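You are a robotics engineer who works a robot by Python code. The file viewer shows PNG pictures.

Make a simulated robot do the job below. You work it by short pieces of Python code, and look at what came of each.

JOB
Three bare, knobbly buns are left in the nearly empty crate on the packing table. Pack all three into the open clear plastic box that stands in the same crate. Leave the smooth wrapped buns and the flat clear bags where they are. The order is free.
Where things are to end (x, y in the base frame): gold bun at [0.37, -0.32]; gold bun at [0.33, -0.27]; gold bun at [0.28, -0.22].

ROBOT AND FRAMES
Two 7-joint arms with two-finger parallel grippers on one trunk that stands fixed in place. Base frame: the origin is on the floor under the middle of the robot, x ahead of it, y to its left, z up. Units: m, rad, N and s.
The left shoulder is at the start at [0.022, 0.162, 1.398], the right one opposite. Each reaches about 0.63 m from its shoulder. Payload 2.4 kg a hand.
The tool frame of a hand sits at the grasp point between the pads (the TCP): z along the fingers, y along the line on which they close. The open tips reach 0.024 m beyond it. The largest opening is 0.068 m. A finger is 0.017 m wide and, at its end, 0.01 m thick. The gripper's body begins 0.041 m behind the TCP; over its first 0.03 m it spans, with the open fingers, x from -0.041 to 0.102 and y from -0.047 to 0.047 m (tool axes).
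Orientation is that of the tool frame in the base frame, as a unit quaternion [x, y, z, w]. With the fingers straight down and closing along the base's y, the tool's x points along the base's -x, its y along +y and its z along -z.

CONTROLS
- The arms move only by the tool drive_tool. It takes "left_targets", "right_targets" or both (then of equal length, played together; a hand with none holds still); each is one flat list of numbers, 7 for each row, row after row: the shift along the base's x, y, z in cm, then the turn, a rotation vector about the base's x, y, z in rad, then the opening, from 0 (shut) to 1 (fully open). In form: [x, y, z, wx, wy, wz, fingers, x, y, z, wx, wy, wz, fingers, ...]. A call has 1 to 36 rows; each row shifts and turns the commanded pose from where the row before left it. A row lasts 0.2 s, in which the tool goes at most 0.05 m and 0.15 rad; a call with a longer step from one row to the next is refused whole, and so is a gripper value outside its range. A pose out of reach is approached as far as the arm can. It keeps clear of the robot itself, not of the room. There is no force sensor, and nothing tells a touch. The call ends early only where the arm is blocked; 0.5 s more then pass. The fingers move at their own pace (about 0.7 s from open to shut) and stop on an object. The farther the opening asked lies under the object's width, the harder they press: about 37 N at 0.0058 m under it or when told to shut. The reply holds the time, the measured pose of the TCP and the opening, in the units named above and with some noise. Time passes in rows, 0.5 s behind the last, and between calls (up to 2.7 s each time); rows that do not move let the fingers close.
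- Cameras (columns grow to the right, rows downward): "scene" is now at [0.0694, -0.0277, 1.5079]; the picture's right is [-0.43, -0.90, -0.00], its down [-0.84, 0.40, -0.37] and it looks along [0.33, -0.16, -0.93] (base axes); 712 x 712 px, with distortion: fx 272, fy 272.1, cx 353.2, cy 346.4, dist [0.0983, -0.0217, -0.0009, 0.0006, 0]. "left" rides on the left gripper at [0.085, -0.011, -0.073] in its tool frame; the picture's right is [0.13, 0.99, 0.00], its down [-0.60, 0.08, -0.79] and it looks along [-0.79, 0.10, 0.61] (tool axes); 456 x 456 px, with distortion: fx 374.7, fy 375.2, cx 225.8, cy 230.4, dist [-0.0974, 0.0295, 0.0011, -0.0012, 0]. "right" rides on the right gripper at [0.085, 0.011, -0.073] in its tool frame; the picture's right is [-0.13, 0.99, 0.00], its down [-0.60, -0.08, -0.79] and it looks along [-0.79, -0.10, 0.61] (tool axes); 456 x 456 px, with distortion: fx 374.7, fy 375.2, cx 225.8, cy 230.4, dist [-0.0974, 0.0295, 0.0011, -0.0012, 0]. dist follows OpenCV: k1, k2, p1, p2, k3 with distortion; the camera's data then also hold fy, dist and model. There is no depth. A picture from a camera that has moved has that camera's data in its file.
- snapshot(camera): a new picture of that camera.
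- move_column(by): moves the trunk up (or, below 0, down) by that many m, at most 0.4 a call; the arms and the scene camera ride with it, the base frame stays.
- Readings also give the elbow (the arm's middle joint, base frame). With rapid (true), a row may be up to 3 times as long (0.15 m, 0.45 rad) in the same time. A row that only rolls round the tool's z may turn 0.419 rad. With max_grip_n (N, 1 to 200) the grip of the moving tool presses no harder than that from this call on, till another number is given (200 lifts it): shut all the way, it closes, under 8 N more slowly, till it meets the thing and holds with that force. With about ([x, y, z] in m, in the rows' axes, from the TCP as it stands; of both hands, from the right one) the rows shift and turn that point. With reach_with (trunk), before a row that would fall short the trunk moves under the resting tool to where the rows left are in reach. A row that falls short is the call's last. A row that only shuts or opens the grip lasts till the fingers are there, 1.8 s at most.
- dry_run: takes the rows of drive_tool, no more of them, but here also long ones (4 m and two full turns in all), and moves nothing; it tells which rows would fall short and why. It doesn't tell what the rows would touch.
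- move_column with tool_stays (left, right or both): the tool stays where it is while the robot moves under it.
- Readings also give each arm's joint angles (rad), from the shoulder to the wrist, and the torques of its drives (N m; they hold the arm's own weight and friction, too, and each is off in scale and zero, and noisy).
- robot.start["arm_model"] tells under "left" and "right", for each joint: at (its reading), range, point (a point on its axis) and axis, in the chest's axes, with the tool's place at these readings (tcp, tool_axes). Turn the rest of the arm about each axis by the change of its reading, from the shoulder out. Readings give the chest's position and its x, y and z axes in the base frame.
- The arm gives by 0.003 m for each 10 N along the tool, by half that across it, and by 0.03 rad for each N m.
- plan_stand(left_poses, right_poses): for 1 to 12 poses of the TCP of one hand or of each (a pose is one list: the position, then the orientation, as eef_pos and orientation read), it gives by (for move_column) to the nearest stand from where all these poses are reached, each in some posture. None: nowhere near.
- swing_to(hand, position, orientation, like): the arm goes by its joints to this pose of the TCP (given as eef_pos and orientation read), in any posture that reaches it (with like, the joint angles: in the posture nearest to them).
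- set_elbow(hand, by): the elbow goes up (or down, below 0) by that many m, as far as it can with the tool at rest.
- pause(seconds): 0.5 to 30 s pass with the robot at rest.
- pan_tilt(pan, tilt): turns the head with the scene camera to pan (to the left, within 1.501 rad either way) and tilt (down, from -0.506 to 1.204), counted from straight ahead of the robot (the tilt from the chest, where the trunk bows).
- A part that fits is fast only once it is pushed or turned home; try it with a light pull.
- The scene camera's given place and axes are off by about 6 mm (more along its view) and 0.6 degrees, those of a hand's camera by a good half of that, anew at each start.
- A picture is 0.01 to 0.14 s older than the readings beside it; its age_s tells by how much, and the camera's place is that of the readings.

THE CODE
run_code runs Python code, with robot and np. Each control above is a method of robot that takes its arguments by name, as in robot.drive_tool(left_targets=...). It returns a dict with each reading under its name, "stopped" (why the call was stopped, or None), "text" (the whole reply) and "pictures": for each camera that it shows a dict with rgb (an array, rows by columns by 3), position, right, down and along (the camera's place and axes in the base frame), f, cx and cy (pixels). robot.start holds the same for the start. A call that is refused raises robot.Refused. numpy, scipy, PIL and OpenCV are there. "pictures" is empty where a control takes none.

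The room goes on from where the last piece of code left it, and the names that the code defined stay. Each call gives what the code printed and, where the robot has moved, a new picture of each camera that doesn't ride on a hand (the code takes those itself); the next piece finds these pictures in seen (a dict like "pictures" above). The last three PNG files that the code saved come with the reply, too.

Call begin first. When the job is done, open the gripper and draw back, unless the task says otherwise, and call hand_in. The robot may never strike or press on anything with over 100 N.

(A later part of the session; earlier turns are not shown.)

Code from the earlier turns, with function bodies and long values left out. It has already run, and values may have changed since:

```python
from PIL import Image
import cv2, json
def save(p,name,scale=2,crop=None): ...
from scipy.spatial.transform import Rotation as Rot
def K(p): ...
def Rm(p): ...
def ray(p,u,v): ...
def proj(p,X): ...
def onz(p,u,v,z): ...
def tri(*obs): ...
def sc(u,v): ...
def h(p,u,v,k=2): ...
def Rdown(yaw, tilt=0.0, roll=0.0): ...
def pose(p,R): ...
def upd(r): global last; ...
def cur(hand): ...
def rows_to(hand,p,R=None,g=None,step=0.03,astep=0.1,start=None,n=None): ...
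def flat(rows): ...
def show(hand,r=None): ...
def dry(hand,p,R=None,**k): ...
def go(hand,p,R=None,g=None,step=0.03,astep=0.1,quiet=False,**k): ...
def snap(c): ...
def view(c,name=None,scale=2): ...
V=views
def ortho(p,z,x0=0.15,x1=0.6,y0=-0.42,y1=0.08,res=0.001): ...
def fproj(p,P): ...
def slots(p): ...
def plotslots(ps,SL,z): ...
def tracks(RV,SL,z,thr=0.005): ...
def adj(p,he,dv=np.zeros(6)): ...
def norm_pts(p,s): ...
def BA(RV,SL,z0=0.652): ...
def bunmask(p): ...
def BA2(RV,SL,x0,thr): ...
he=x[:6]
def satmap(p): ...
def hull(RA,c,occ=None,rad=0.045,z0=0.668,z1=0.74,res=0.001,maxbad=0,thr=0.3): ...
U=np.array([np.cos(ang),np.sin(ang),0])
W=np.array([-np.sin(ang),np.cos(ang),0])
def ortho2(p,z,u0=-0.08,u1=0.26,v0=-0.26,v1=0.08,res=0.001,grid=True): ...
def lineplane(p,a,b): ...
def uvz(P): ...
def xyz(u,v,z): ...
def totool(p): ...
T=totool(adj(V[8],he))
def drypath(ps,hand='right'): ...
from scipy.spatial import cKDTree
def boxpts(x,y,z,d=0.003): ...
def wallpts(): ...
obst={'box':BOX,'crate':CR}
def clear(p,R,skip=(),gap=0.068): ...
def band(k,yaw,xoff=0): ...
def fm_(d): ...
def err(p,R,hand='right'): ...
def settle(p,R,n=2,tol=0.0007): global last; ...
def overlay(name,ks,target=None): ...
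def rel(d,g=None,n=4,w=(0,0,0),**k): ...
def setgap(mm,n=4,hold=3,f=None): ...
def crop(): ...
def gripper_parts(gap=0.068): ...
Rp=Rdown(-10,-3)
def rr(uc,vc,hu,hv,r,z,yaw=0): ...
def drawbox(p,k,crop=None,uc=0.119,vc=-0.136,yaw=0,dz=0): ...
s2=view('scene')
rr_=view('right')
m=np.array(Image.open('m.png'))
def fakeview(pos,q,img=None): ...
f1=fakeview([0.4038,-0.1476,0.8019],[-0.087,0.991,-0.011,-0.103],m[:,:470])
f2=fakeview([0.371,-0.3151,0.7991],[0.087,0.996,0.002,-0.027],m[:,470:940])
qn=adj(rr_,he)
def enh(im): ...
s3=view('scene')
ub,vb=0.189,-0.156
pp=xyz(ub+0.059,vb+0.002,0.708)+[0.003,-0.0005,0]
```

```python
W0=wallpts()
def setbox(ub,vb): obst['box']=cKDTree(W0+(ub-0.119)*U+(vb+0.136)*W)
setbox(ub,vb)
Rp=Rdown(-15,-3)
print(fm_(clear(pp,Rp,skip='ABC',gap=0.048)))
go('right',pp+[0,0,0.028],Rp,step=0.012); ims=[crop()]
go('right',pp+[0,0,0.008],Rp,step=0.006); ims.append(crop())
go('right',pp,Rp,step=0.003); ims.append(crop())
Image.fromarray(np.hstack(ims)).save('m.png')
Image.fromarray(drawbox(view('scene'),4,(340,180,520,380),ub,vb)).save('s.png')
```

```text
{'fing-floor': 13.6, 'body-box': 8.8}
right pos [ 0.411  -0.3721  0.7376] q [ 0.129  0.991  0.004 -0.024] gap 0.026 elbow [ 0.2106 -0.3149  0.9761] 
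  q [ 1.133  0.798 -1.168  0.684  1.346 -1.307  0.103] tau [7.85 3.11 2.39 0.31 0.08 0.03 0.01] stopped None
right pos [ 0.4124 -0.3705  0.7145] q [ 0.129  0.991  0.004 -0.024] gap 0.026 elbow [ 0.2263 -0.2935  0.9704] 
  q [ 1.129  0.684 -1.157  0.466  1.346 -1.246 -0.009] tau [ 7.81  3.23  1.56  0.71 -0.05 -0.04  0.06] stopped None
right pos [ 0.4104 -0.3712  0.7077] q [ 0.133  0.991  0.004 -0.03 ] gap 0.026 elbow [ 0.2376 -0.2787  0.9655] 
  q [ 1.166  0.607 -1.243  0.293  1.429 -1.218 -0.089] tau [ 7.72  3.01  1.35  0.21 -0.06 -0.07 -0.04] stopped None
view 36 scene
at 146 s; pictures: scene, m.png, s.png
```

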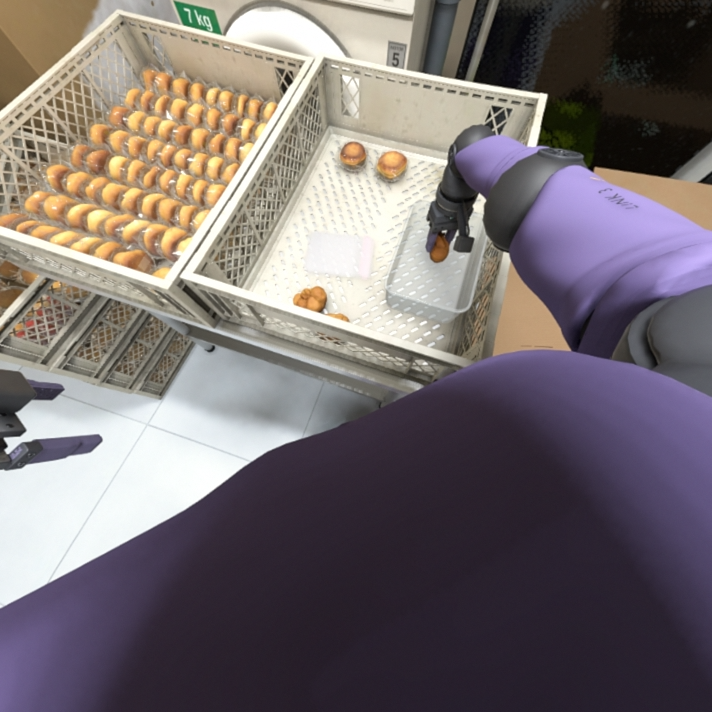

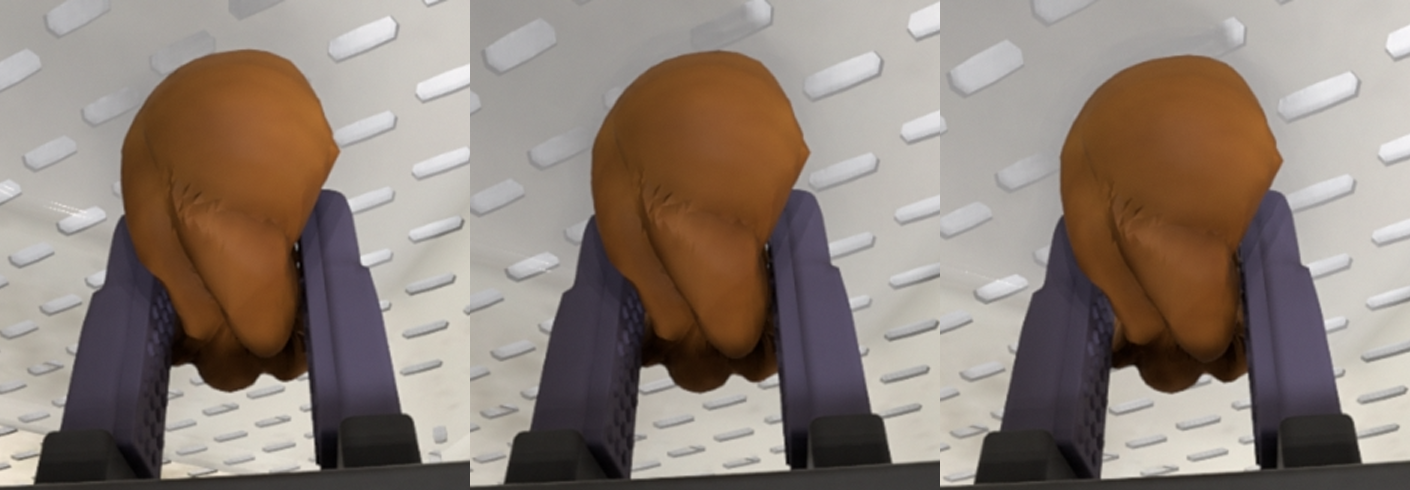

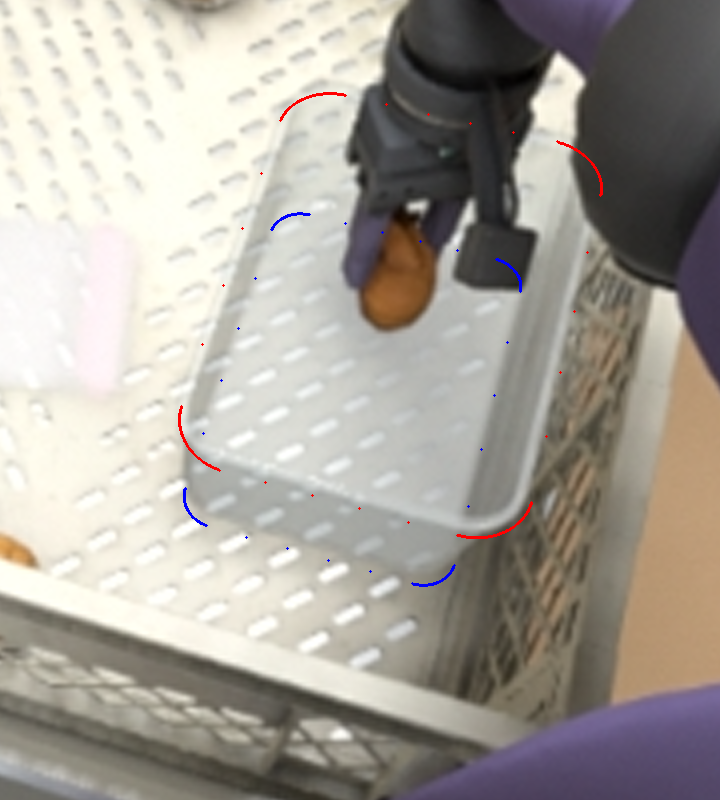

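```python
setgap(40,n=5,hold=2); ims=[crop()]
setgap(56,n=3,hold=2); ims.append(crop())
go('right',cur('right')[0]+[0,0,0.05],Rp,step=0.01); ims.append(crop())
go('right',cur('right')[0]+[-0.03,0.03,0.07],Rp,step=0.02)
Image.fromarray(np.hstack(ims)).save('m.png')
go('right',[0.39,-0.16,0.85],Rdown(58,0),g=1)
Image.fromarray(drawbox(view('scene'),4,(280,180,520,380),ub,vb)).save('s.png')
```

```text
gap 0.0402 None
gap 0.056 None
right pos [ 0.4099 -0.369   0.7572] q [ 0.13   0.991  0.003 -0.024] gap 0.056 elbow [ 0.2055 -0.3299  0.9902] 
  q [ 1.175  0.883 -1.223  0.843  1.381 -1.349  0.187] tau [ 8.14  2.54  2.6   0.33 -0.01 -0.09 -0.03] stopped None
right pos [ 0.3791 -0.3411  0.8276] q [ 0.129  0.991  0.007 -0.024] gap 0.056 elbow [ 0.1612 -0.3719  1.0164] 
  q [ 1.208  1.141 -1.169  1.412  1.412 -1.531  0.496] tau [ 6.94  2.42  3.65  0.3   0.09 -0.1  -0.03] stopped None
right pos [ 0.3887 -0.1597  0.8492] q [-0.482  0.876 -0.002 -0.002] gap 0.0682 elbow [ 0.2294 -0.316   1.0089] 
  q [ 1.33   0.794 -1.271  1.737  1.321 -1.646 -0.112] tau [ 7.54  1.3   3.85  0.89 -0.01  0.   -0.02] stopped None
view 37 scene
at 158 s; pictures: scene, m.png, s.png
```

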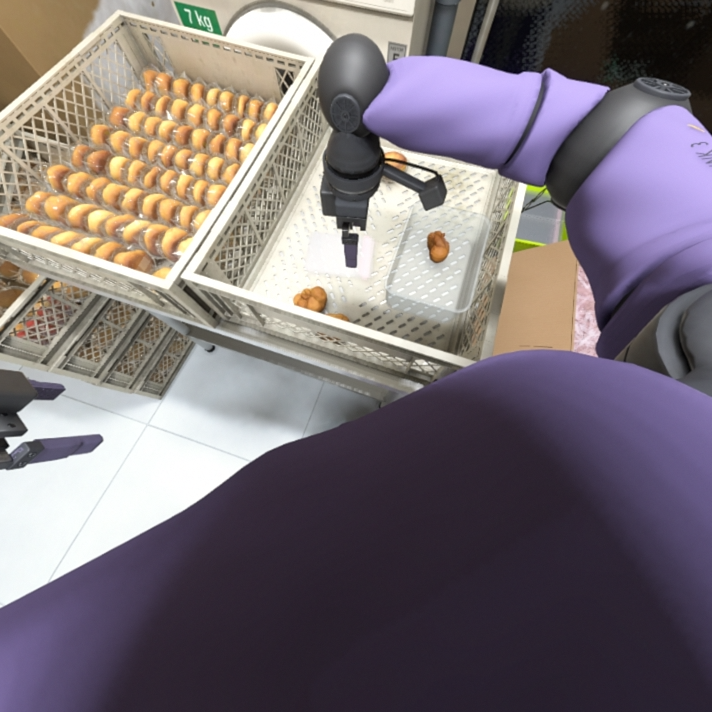

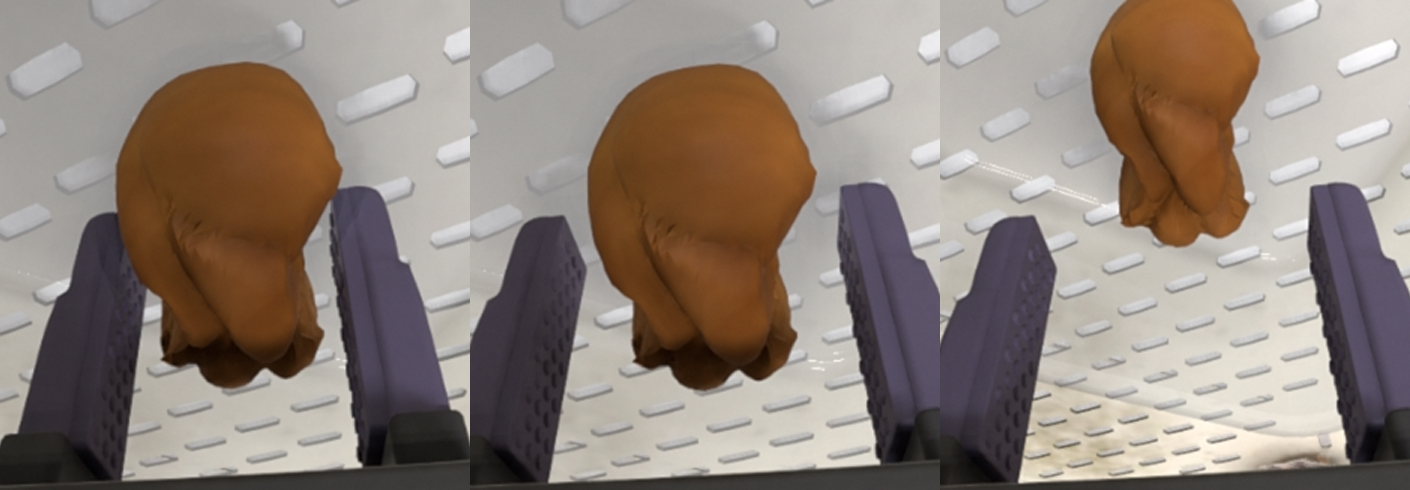

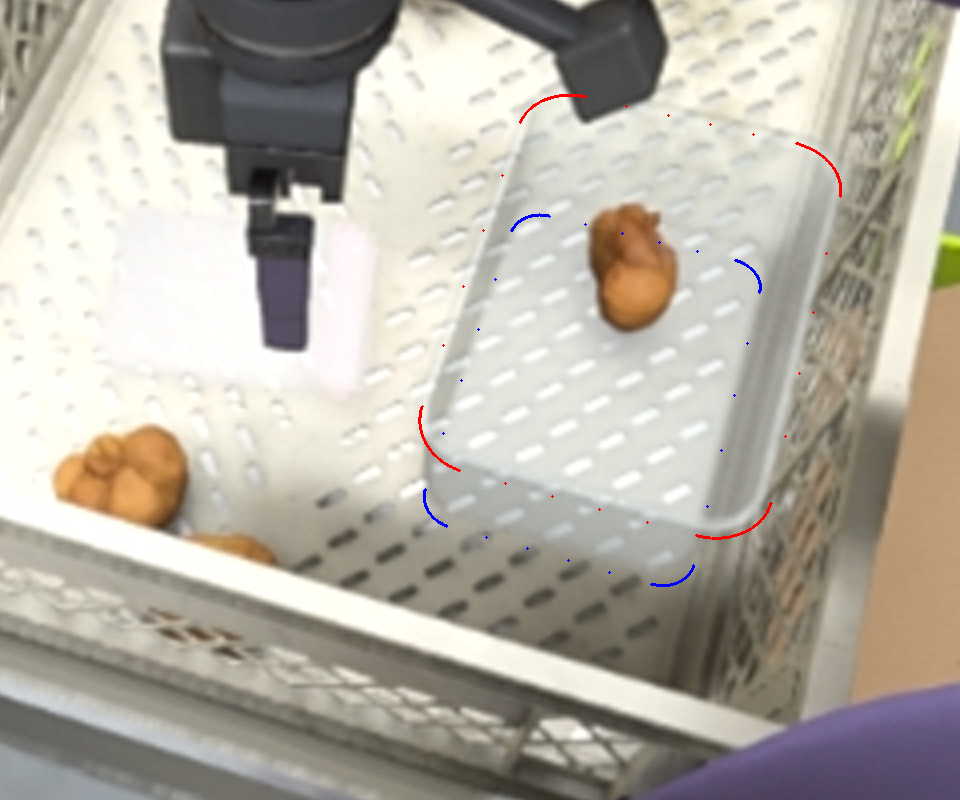

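```python
del obst['A']
cB,wB=band('B',59); RgB=Rdown(59,0); pB=np.array([cB[0],cB[1],0.700])+RgB.apply([0,0.0005,0])
print(pB,wB,fm_(clear(pB,RgB,skip='B')))
overlay('r.png','BC',(pB,RgB))
go('right',pB+[0,0,0.12],RgB)
hov=pB+[0,0,0.045]
go('right',hov,RgB,step=0.012); err(hov,RgB); overlay('r2.png','BC',(pB,RgB))
```

```text
[ 0.4092 -0.0717  0.7   ] 0.06240342420431155 {'fing-C': 8.8, 'fing-floor': 6.0}
view 38 right
right pos [ 0.4087 -0.0718  0.8202] q [-0.492  0.871  0.     0.   ] gap 0.0682 elbow [ 0.2625 -0.2432  0.9895] 
  q [ 1.312  0.456 -1.325  1.503  1.218 -1.609 -0.031] tau [ 8.31  0.49  3.91  1.36 -0.01  0.06  0.01] stopped None
right pos [ 0.4119 -0.0708  0.7447] q [-0.495  0.869  0.     0.001] gap 0.0682 elbow [ 0.2564 -0.2318  0.9575] 
  q [ 1.199  0.393 -1.417  1.307  1.134 -1.405 -0.12 ] tau [ 8.5   0.51  3.29  1.51 -0.06 -0.04  0.03] stopped None
err tool mm [-2.1551 -1.8545  0.3   ] rot deg [ 0.0564 -0.0997  0.3334]
view 39 right
at 161 s; pictures: scene, r.png, r2.png
```

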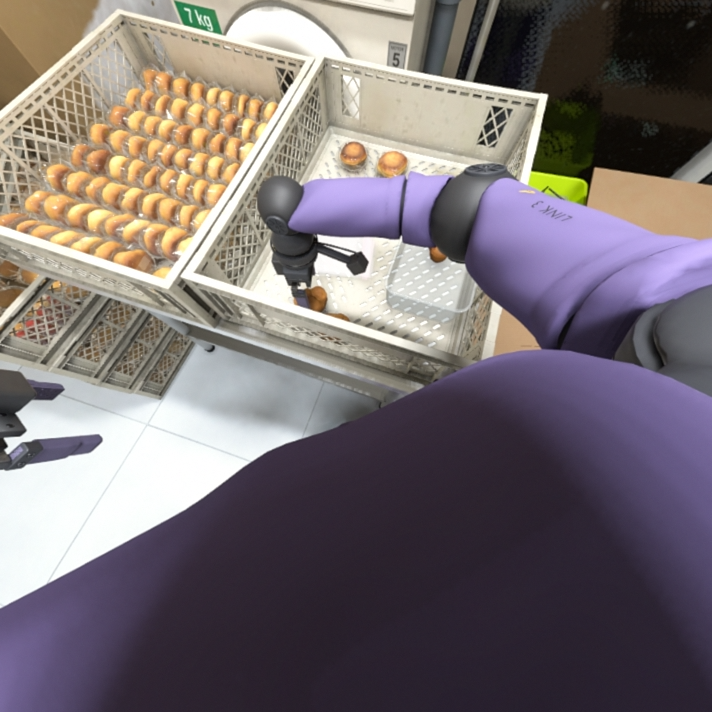

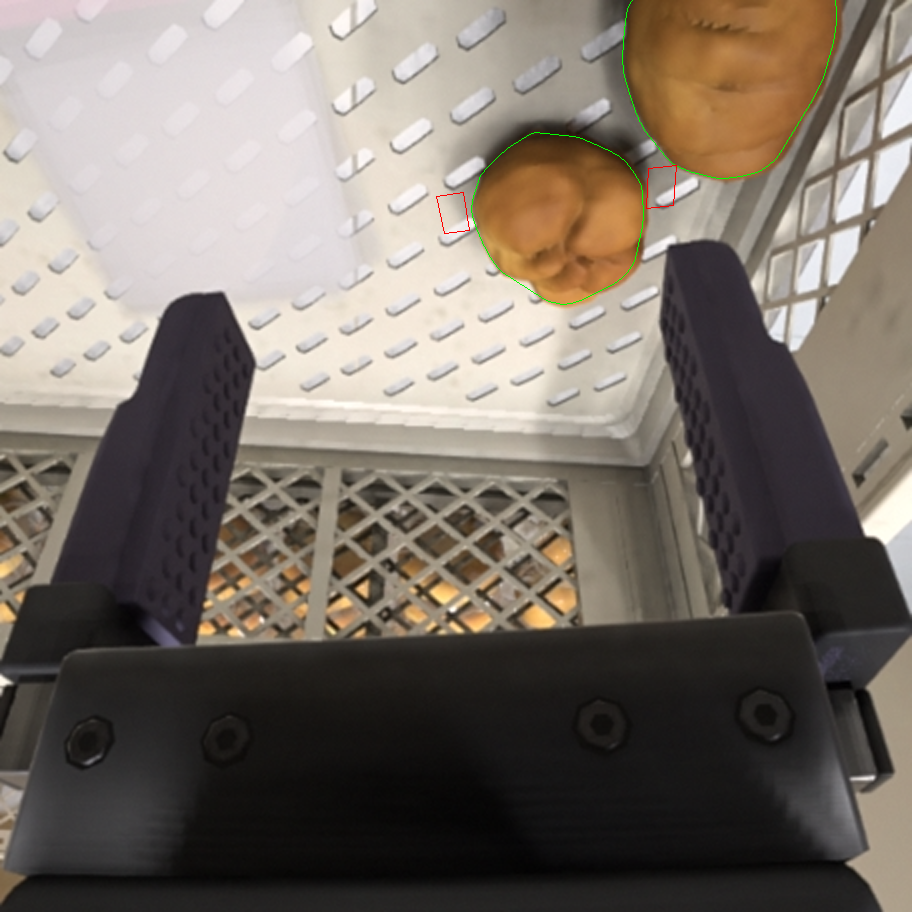

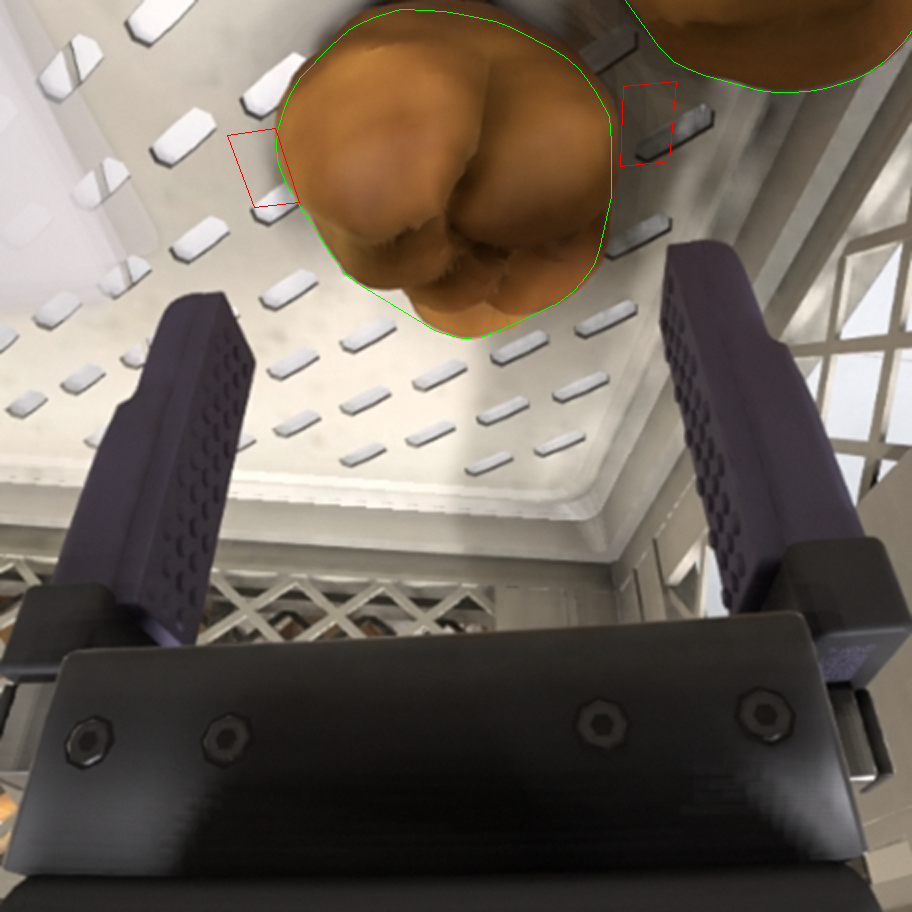

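```python
go('right',pB+[0,0,0.025],RgB,step=0.007); err(pB,RgB); ims=[crop()]
go('right',pB+[0,0,0.012],RgB,step=0.005); err(pB,RgB); ims.append(crop())
Image.fromarray(np.hstack(ims)).save('m.png')
```

```text
right pos [ 0.4086 -0.0716  0.7253] q [-0.492  0.871  0.001 -0.002] gap 0.0682 elbow [ 0.2531 -0.2255  0.9491] 
  q [ 1.162  0.374 -1.429  1.258  1.11  -1.361 -0.129] tau [ 8.35  0.5   3.13  1.6  -0.03  0.    0.03] stopped None
err tool mm [  0.2303   0.5621 -25.3   ] rot deg [-0.0131  0.2558 -0.0786]
right pos [ 0.4079 -0.0711  0.7112] q [-0.492  0.871 -0.001  0.004] gap 0.0682 elbow [ 0.2466 -0.2229  0.945 ] 
  q [ 1.138  0.356 -1.436  1.216  1.091 -1.319 -0.145] tau [ 8.28  0.36  3.04  1.5  -0.07  0.04  0.04] stopped None
err tool mm [  0.1622   1.4196 -11.2   ] rot deg [ 0.1259 -0.4552 -0.0786]
at 162 s; pictures: scene, m.png
```

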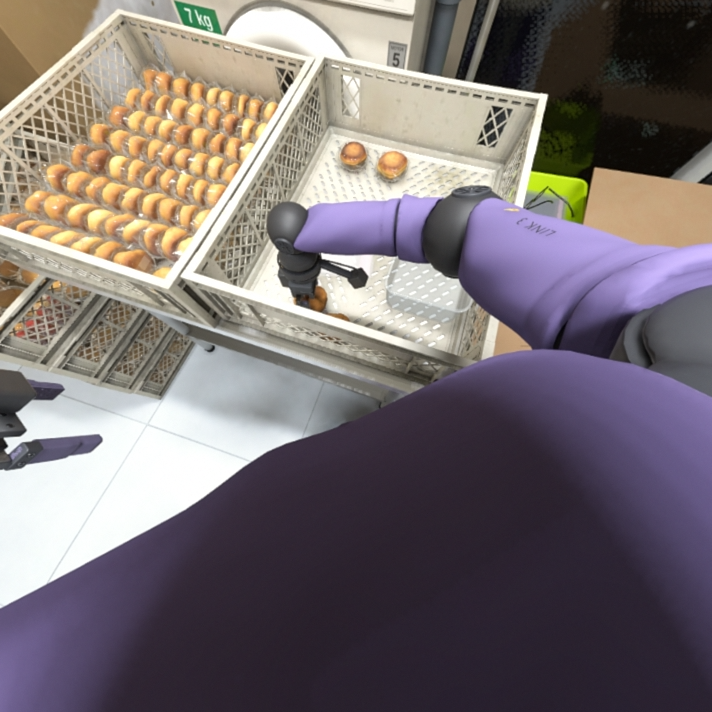

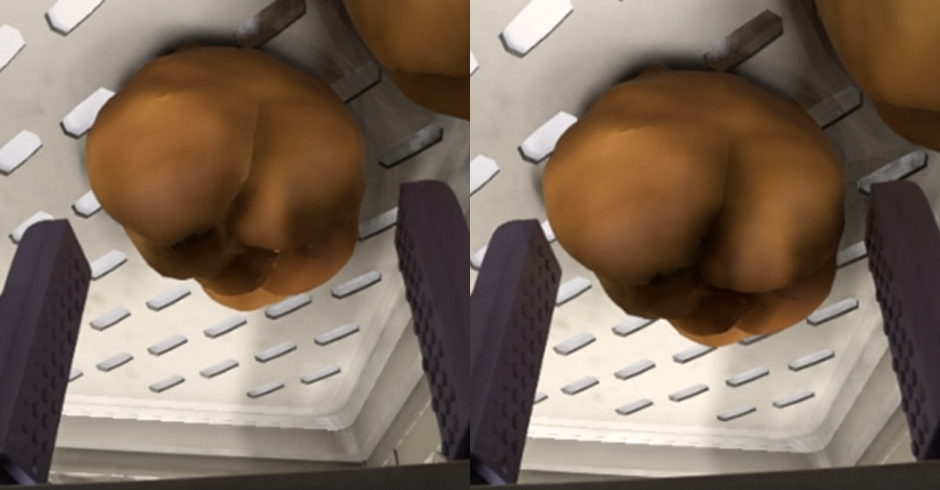

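```python
rel([0,0,-0.011],n=4); err(pB,RgB); ims=[crop()]
setgap(61,n=1,hold=4,f=2); ims.append(crop())
setgap(56,n=1,hold=4); ims.append(crop())
Image.fromarray(np.hstack(ims)).save('m.png')
```

```text
right pos [ 0.4088 -0.0711  0.7017] q [-0.491  0.871 -0.001  0.004] gap 0.0682 elbow [ 0.2491 -0.2187  0.9405] 
  q [ 1.119  0.337 -1.44   1.166  1.082 -1.29  -0.166] tau [ 8.55  0.1   2.96  1.6  -0.07  0.    0.04] stopped None
err tool mm [-0.3013  0.6482 -1.7   ] rot deg [ 0.126  -0.4554 -0.1784]
gap 0.061 None
gap 0.0551 None
at 168 s; pictures: scene, m.png
```

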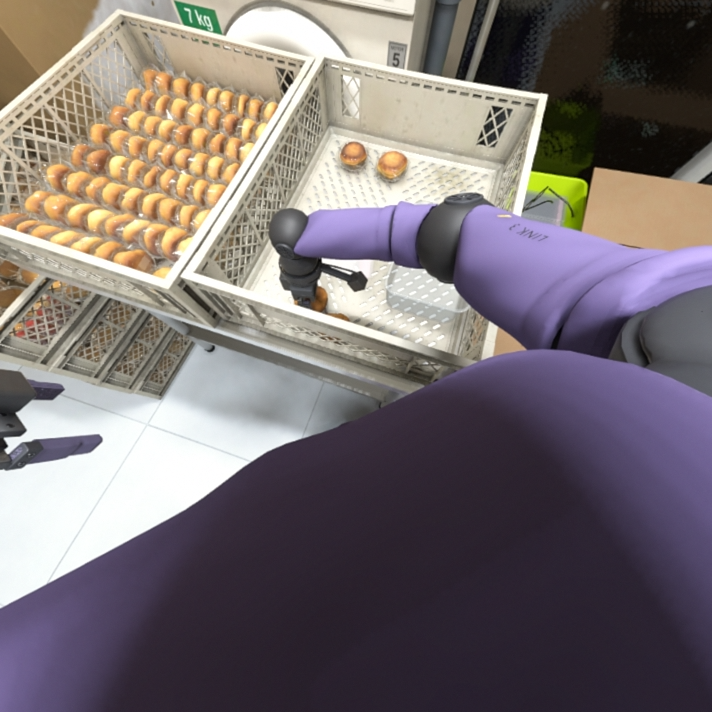

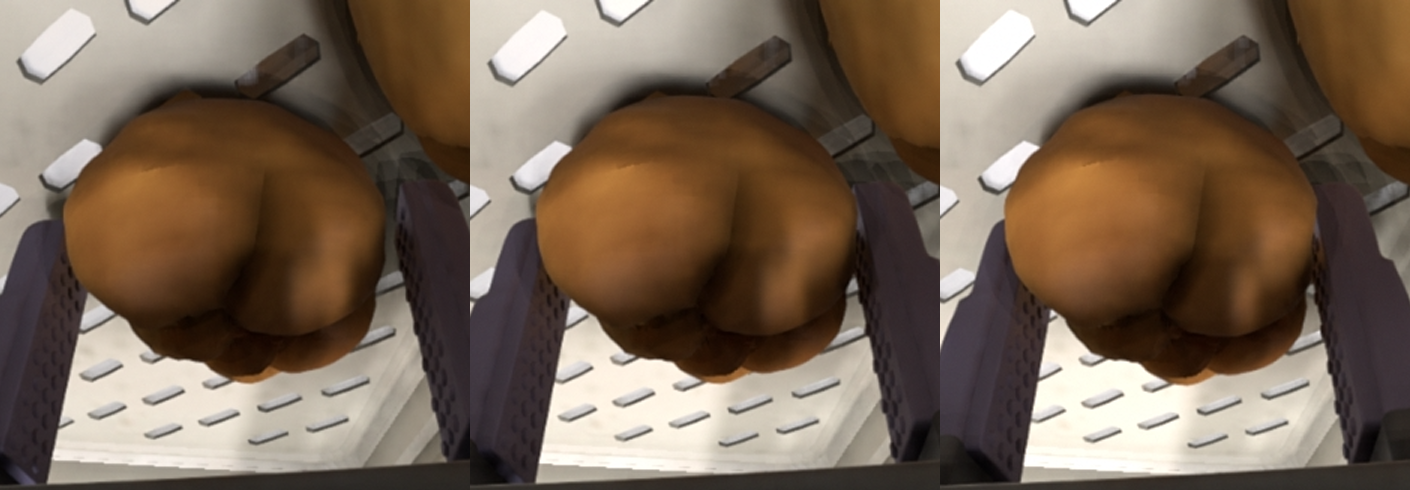

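```python
setgap(52,n=1,hold=3); ims=[crop()]
rel([0,0,0.012],n=6); ims.append(crop())
last=robot.pause(seconds=2); ims.append(crop()); print(last['right_finger_gap'])
Image.fromarray(np.hstack(ims)).save('m.png')
```

```text
gap 0.0513 None
right pos [ 0.4082 -0.0711  0.7121] q [-0.493  0.87  -0.004  0.001] gap 0.0513 elbow [ 0.2517 -0.2236  0.9442] 
  q [ 1.136  0.351 -1.431  1.211  1.084 -1.33  -0.147] tau [ 8.69 -0.04  3.07  1.11  0.   -0.01 -0.01] stopped None
0.0513
at 172 s; pictures: scene, m.png
```

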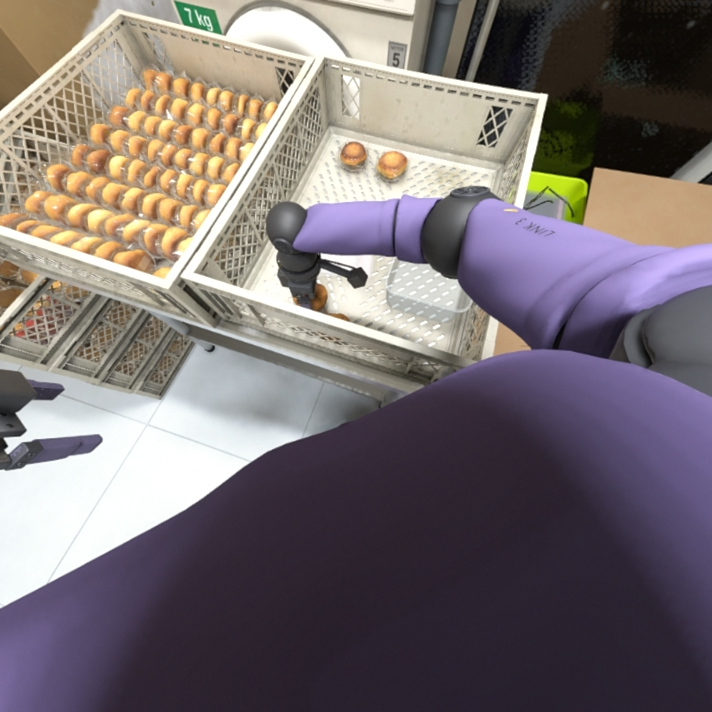

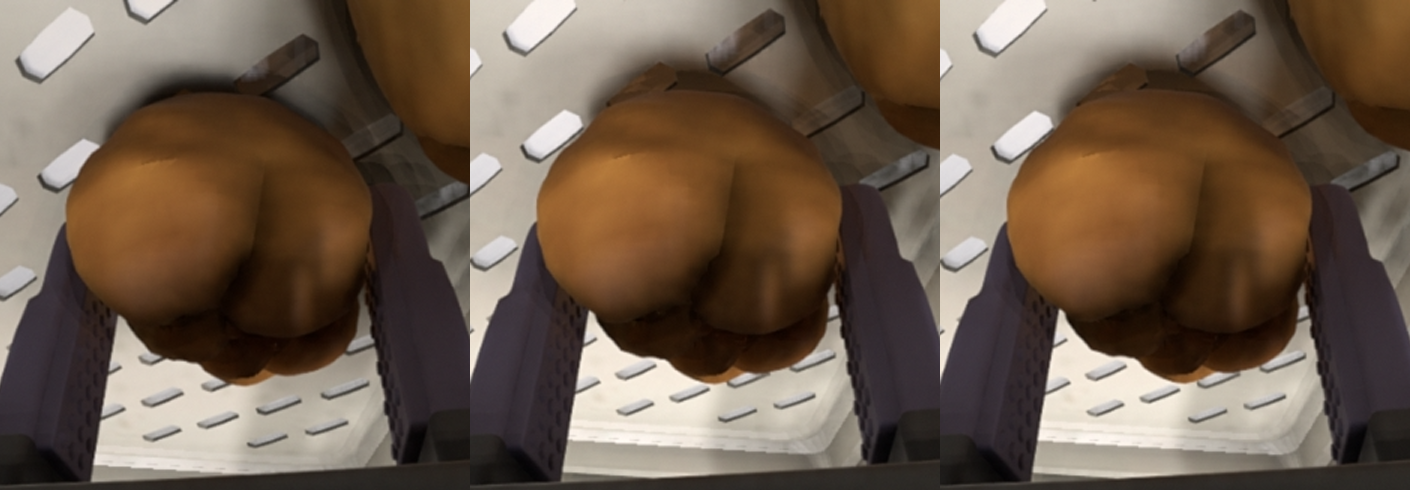

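```python
go('right',cur('right')[0]+[0.01,-0.01,0.125],RgB,step=0.012); ims=[crop()]; sa=view('scene')
Rp=Rdown(136,0); pp=xyz(ub-0.012,vb+0.002,0.704)
print(pp,fm_(clear(pp,Rp,skip='BC',gap=0.068)))
drypath([(pp+[0,0,0.13],Rp),(pp,Rp)])
go('right',pp+[0,0,0.13],Rp,step=0.015,astep=0.07); ims.append(crop()); sb=view('scene')
Image.fromarray(np.hstack(ims)).save('m.png')
Image.fromarray(np.hstack([drawbox(s,4,(340,180,520,380),ub,vb) for s in (sa,sb)])).save('s.png')
Image.fromarray(drawbox(adj(view('right'),he),2,None,ub,vb)).save('r.png')
```

```text
right pos [ 0.4175 -0.0815  0.8393] q [-0.491  0.871  0.003 -0.001] gap 0.0513 elbow [ 0.2661 -0.2481  1.0011] 
  q [ 1.372  0.473 -1.319  1.47   1.276 -1.63  -0.079] tau [ 9.   -0.21  3.52  0.86 -0.06  0.06 -0.05] stopped None
view 40 scene
[ 0.3563 -0.3207  0.704 ] {'fing-floor': 10.0}
6 every row is in reach
right pos [ 0.3571 -0.3226  0.8316] q [ 0.927 -0.375 -0.003 -0.004] gap 0.0513 elbow [ 0.1403 -0.3843  1.0305] 
  q [ 1.248  1.264 -1.279  1.665  1.433 -1.442 -1.984] tau [ 6.23  2.22  3.99  0.28 -0.07 -0.01  0.02] stopped None
view 41 scene
view 42 right
at 180 s; pictures: scene, m.png, s.png, r.png
```

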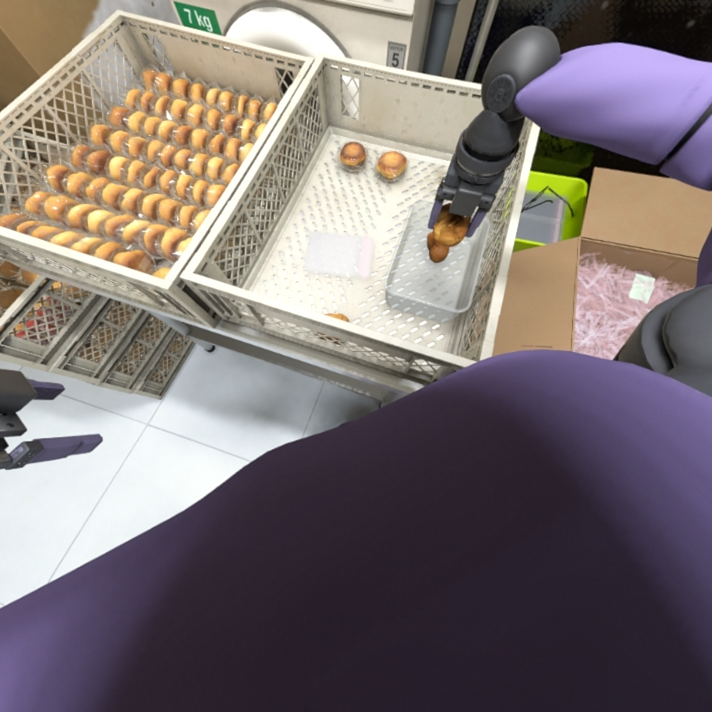

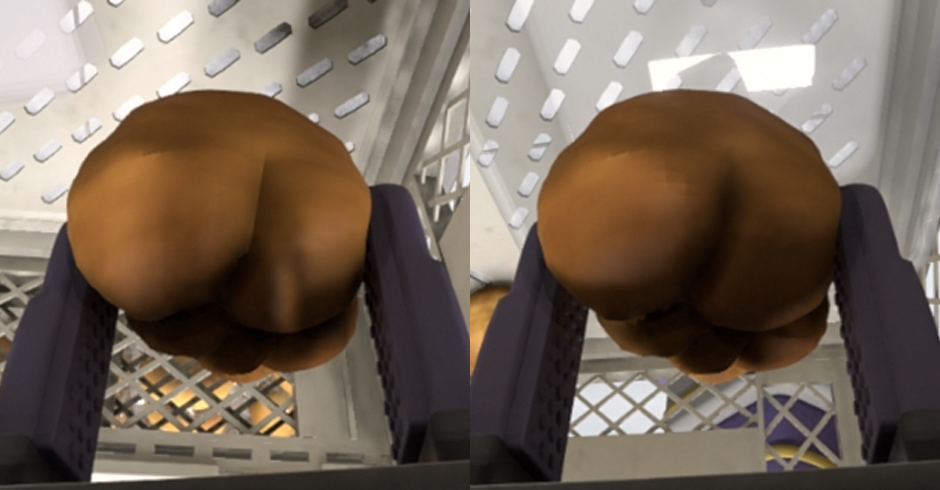

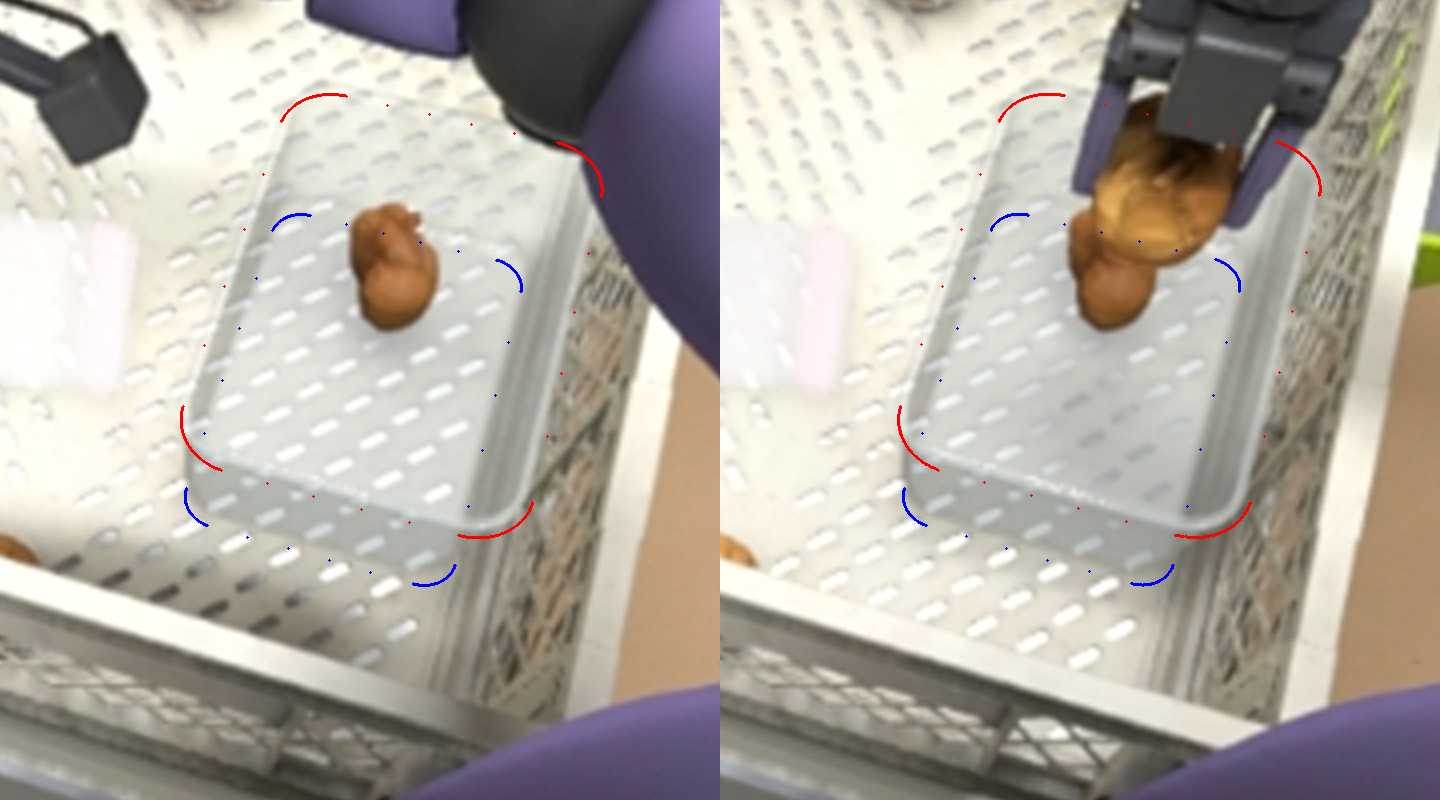

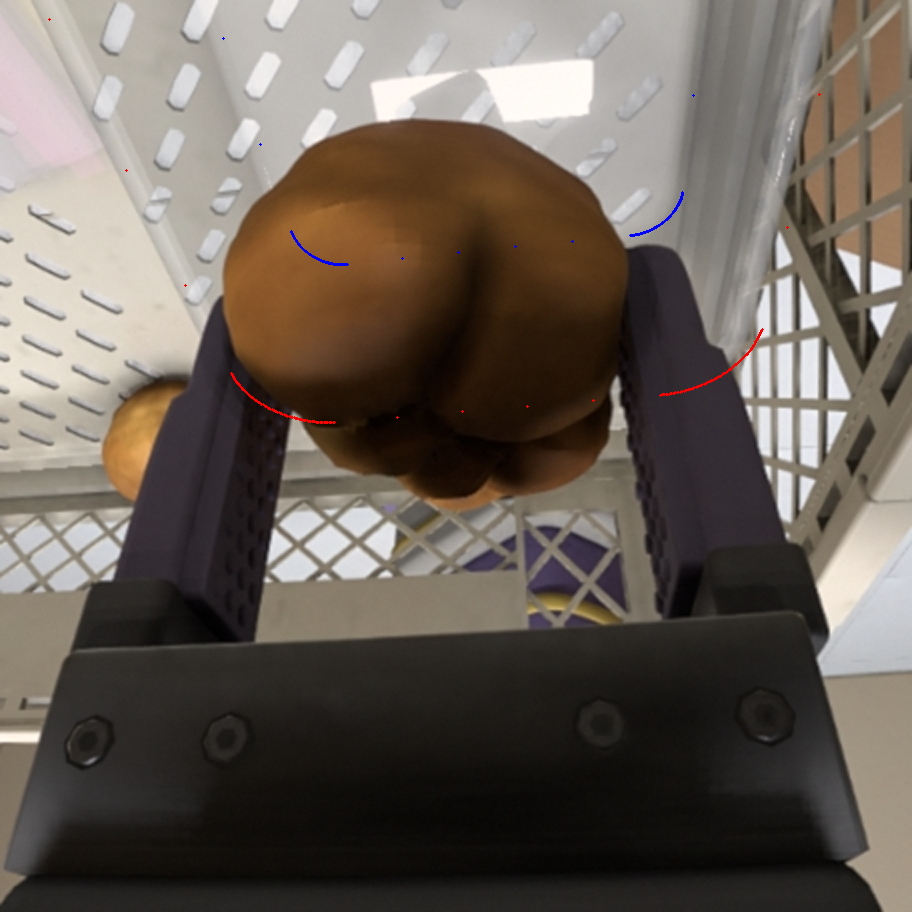

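```python
print('A near end',uvz(onz(sa,340+388.5/4-.5,180+338.5/4-.5,0.683)),'A mid',uvz(onz(sa,340+395/4-.5,180+275/4-.5,0.693)))
pp=xyz(ub-0.011,vb+0.004,0.704)
go('right',pp+[0,0,0.045],Rp,step=0.012); ims=[crop()]
go('right',pp+[0,0,0.012],Rp,step=0.007); ims.append(crop())
Image.fromarray(np.hstack(ims)).save('m.png')
Image.fromarray(drawbox(view('scene'),4,(340,180,520,380),ub,vb)).save('s.png')
```

```text
A near end [ 0.2157 -0.1631  0.683 ] A mid [ 0.2484 -0.1561  0.693 ]
right pos [ 0.3599 -0.3185  0.7496] q [ 0.927 -0.374 -0.001  0.002] gap 0.0513 elbow [ 0.1581 -0.3654  1.0003] 
  q [ 1.121  1.14  -1.4    1.492  1.351 -1.199 -2.   ] tau [ 6.44  3.72  3.61  0.61 -0.11  0.06  0.04] stopped None
right pos [ 0.356  -0.3202  0.7177] q [ 0.927 -0.374  0.     0.002] gap 0.0513 elbow [ 0.1604 -0.3632  0.9886] 
  q [ 1.052  1.084 -1.415  1.401  1.332 -1.108 -2.026] tau [ 6.03  3.27  3.3   0.52 -0.1   0.08  0.01] stopped None
view 43 scene
at 183 s; pictures: scene, m.png, s.png
```

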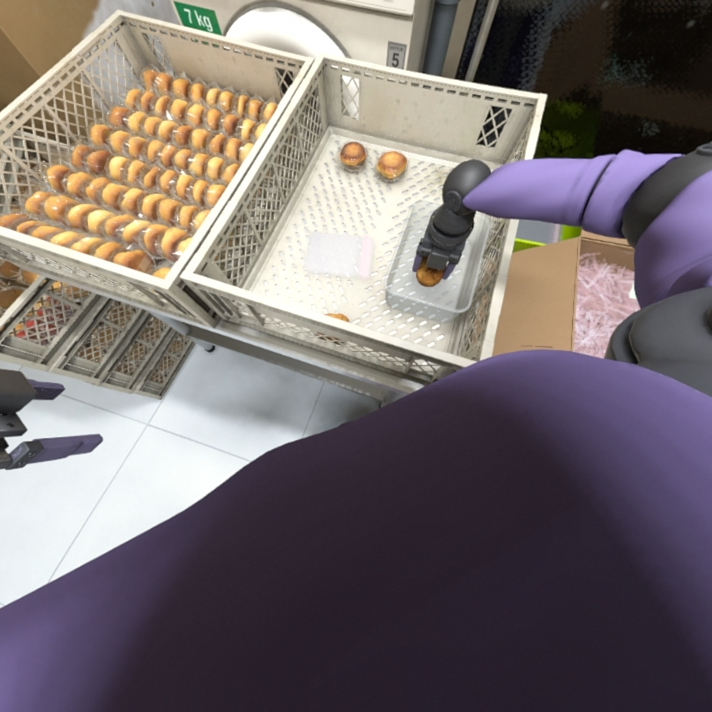

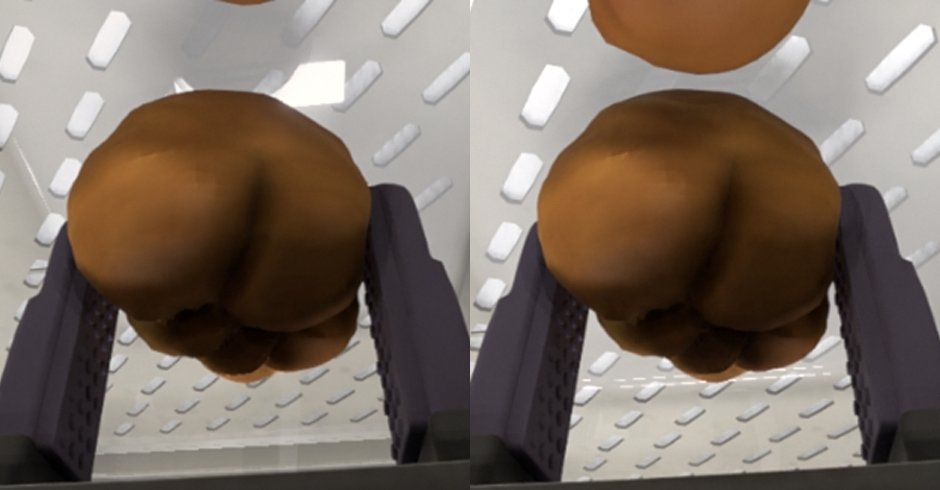

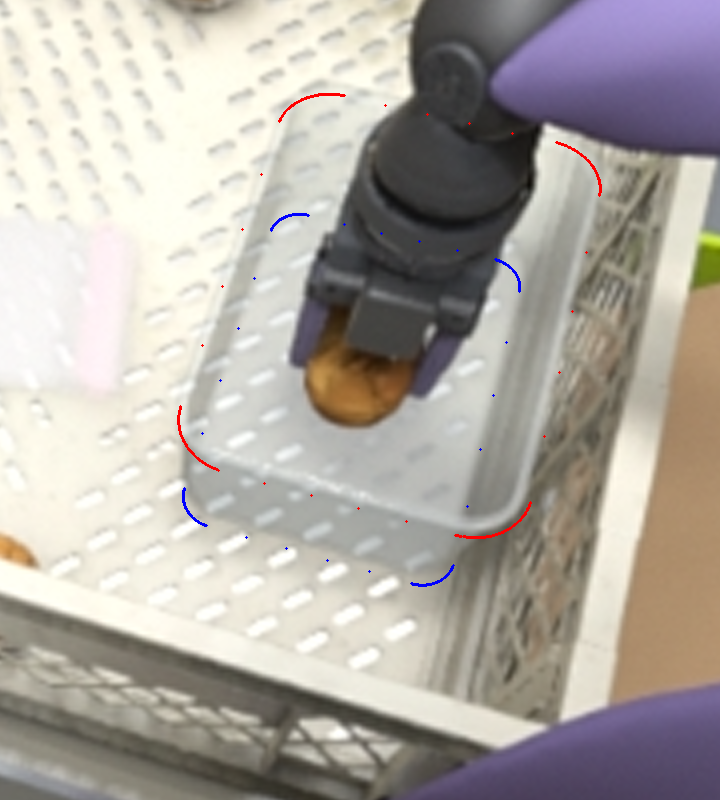

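```python
pp=xyz(ub-0.008,vb+0.007,0.704)
go('right',pp,Rp,step=0.003); ims=[crop()]
print(uvz(cur('right')[0]))
setgap(60,n=2,hold=2); setgap(68.1,n=2,hold=2); ims.append(crop())
rel([0,0,0.05],n=7); ims.append(crop())
rel([0,0,0.07],n=4)
Image.fromarray(np.hstack(ims)).save('m.png')
go('right',xyz(0.09,-0.01,0.84),Rdown(136,0))
Image.fromarray(drawbox(view('scene'),4,(280,180,520,380),ub,vb)).save('s.png')
overlay('r.png','C')
```

```text
right pos [ 0.3626 -0.3203  0.7035] q [ 0.928 -0.374  0.001 -0.002] gap 0.0513 elbow [ 0.1664 -0.3543  0.9787] 
  q [ 1.033  1.031 -1.412  1.304  1.346 -1.077 -2.075] tau [ 5.96  2.98  3.07  0.16 -0.12  0.14  0.05] stopped None
[ 0.1812 -0.1493  0.7035]
gap 0.0595 None
gap 0.0674 None
right pos [ 0.3636 -0.3224  0.7534] q [ 0.927 -0.375  0.    -0.003] gap 0.0674 elbow [ 0.1604 -0.3682  0.9961] 
  q [ 1.114  1.134 -1.368  1.475  1.356 -1.213 -2.021] tau [ 6.72  2.79  3.83  0.32  0.03 -0.05 -0.01] stopped None
right pos [ 0.3658 -0.3213  0.8243] q [ 0.927 -0.375  0.    -0.003] gap 0.0674 elbow [ 0.1476 -0.3785  1.0299] 
  q [ 1.3    1.23  -1.36   1.625  1.431 -1.403 -1.984] tau [ 6.31  2.66  4.05  0.42 -0.02 -0.03  0.02] stopped None
right pos [ 0.3923 -0.1547  0.838 ] q [ 0.927 -0.374  0.001 -0.001] gap 0.0674 elbow [ 0.2307 -0.3163  1.0102] 
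  q [ 1.361  0.787 -1.347  1.714  1.33  -1.583 -1.475] tau [ 7.59  1.36  3.9   0.65 -0.05  0.03 -0.03] stopped None
view 44 scene
view 45 right
at 193 s; pictures: scene, m.png, s.png, r.png
```

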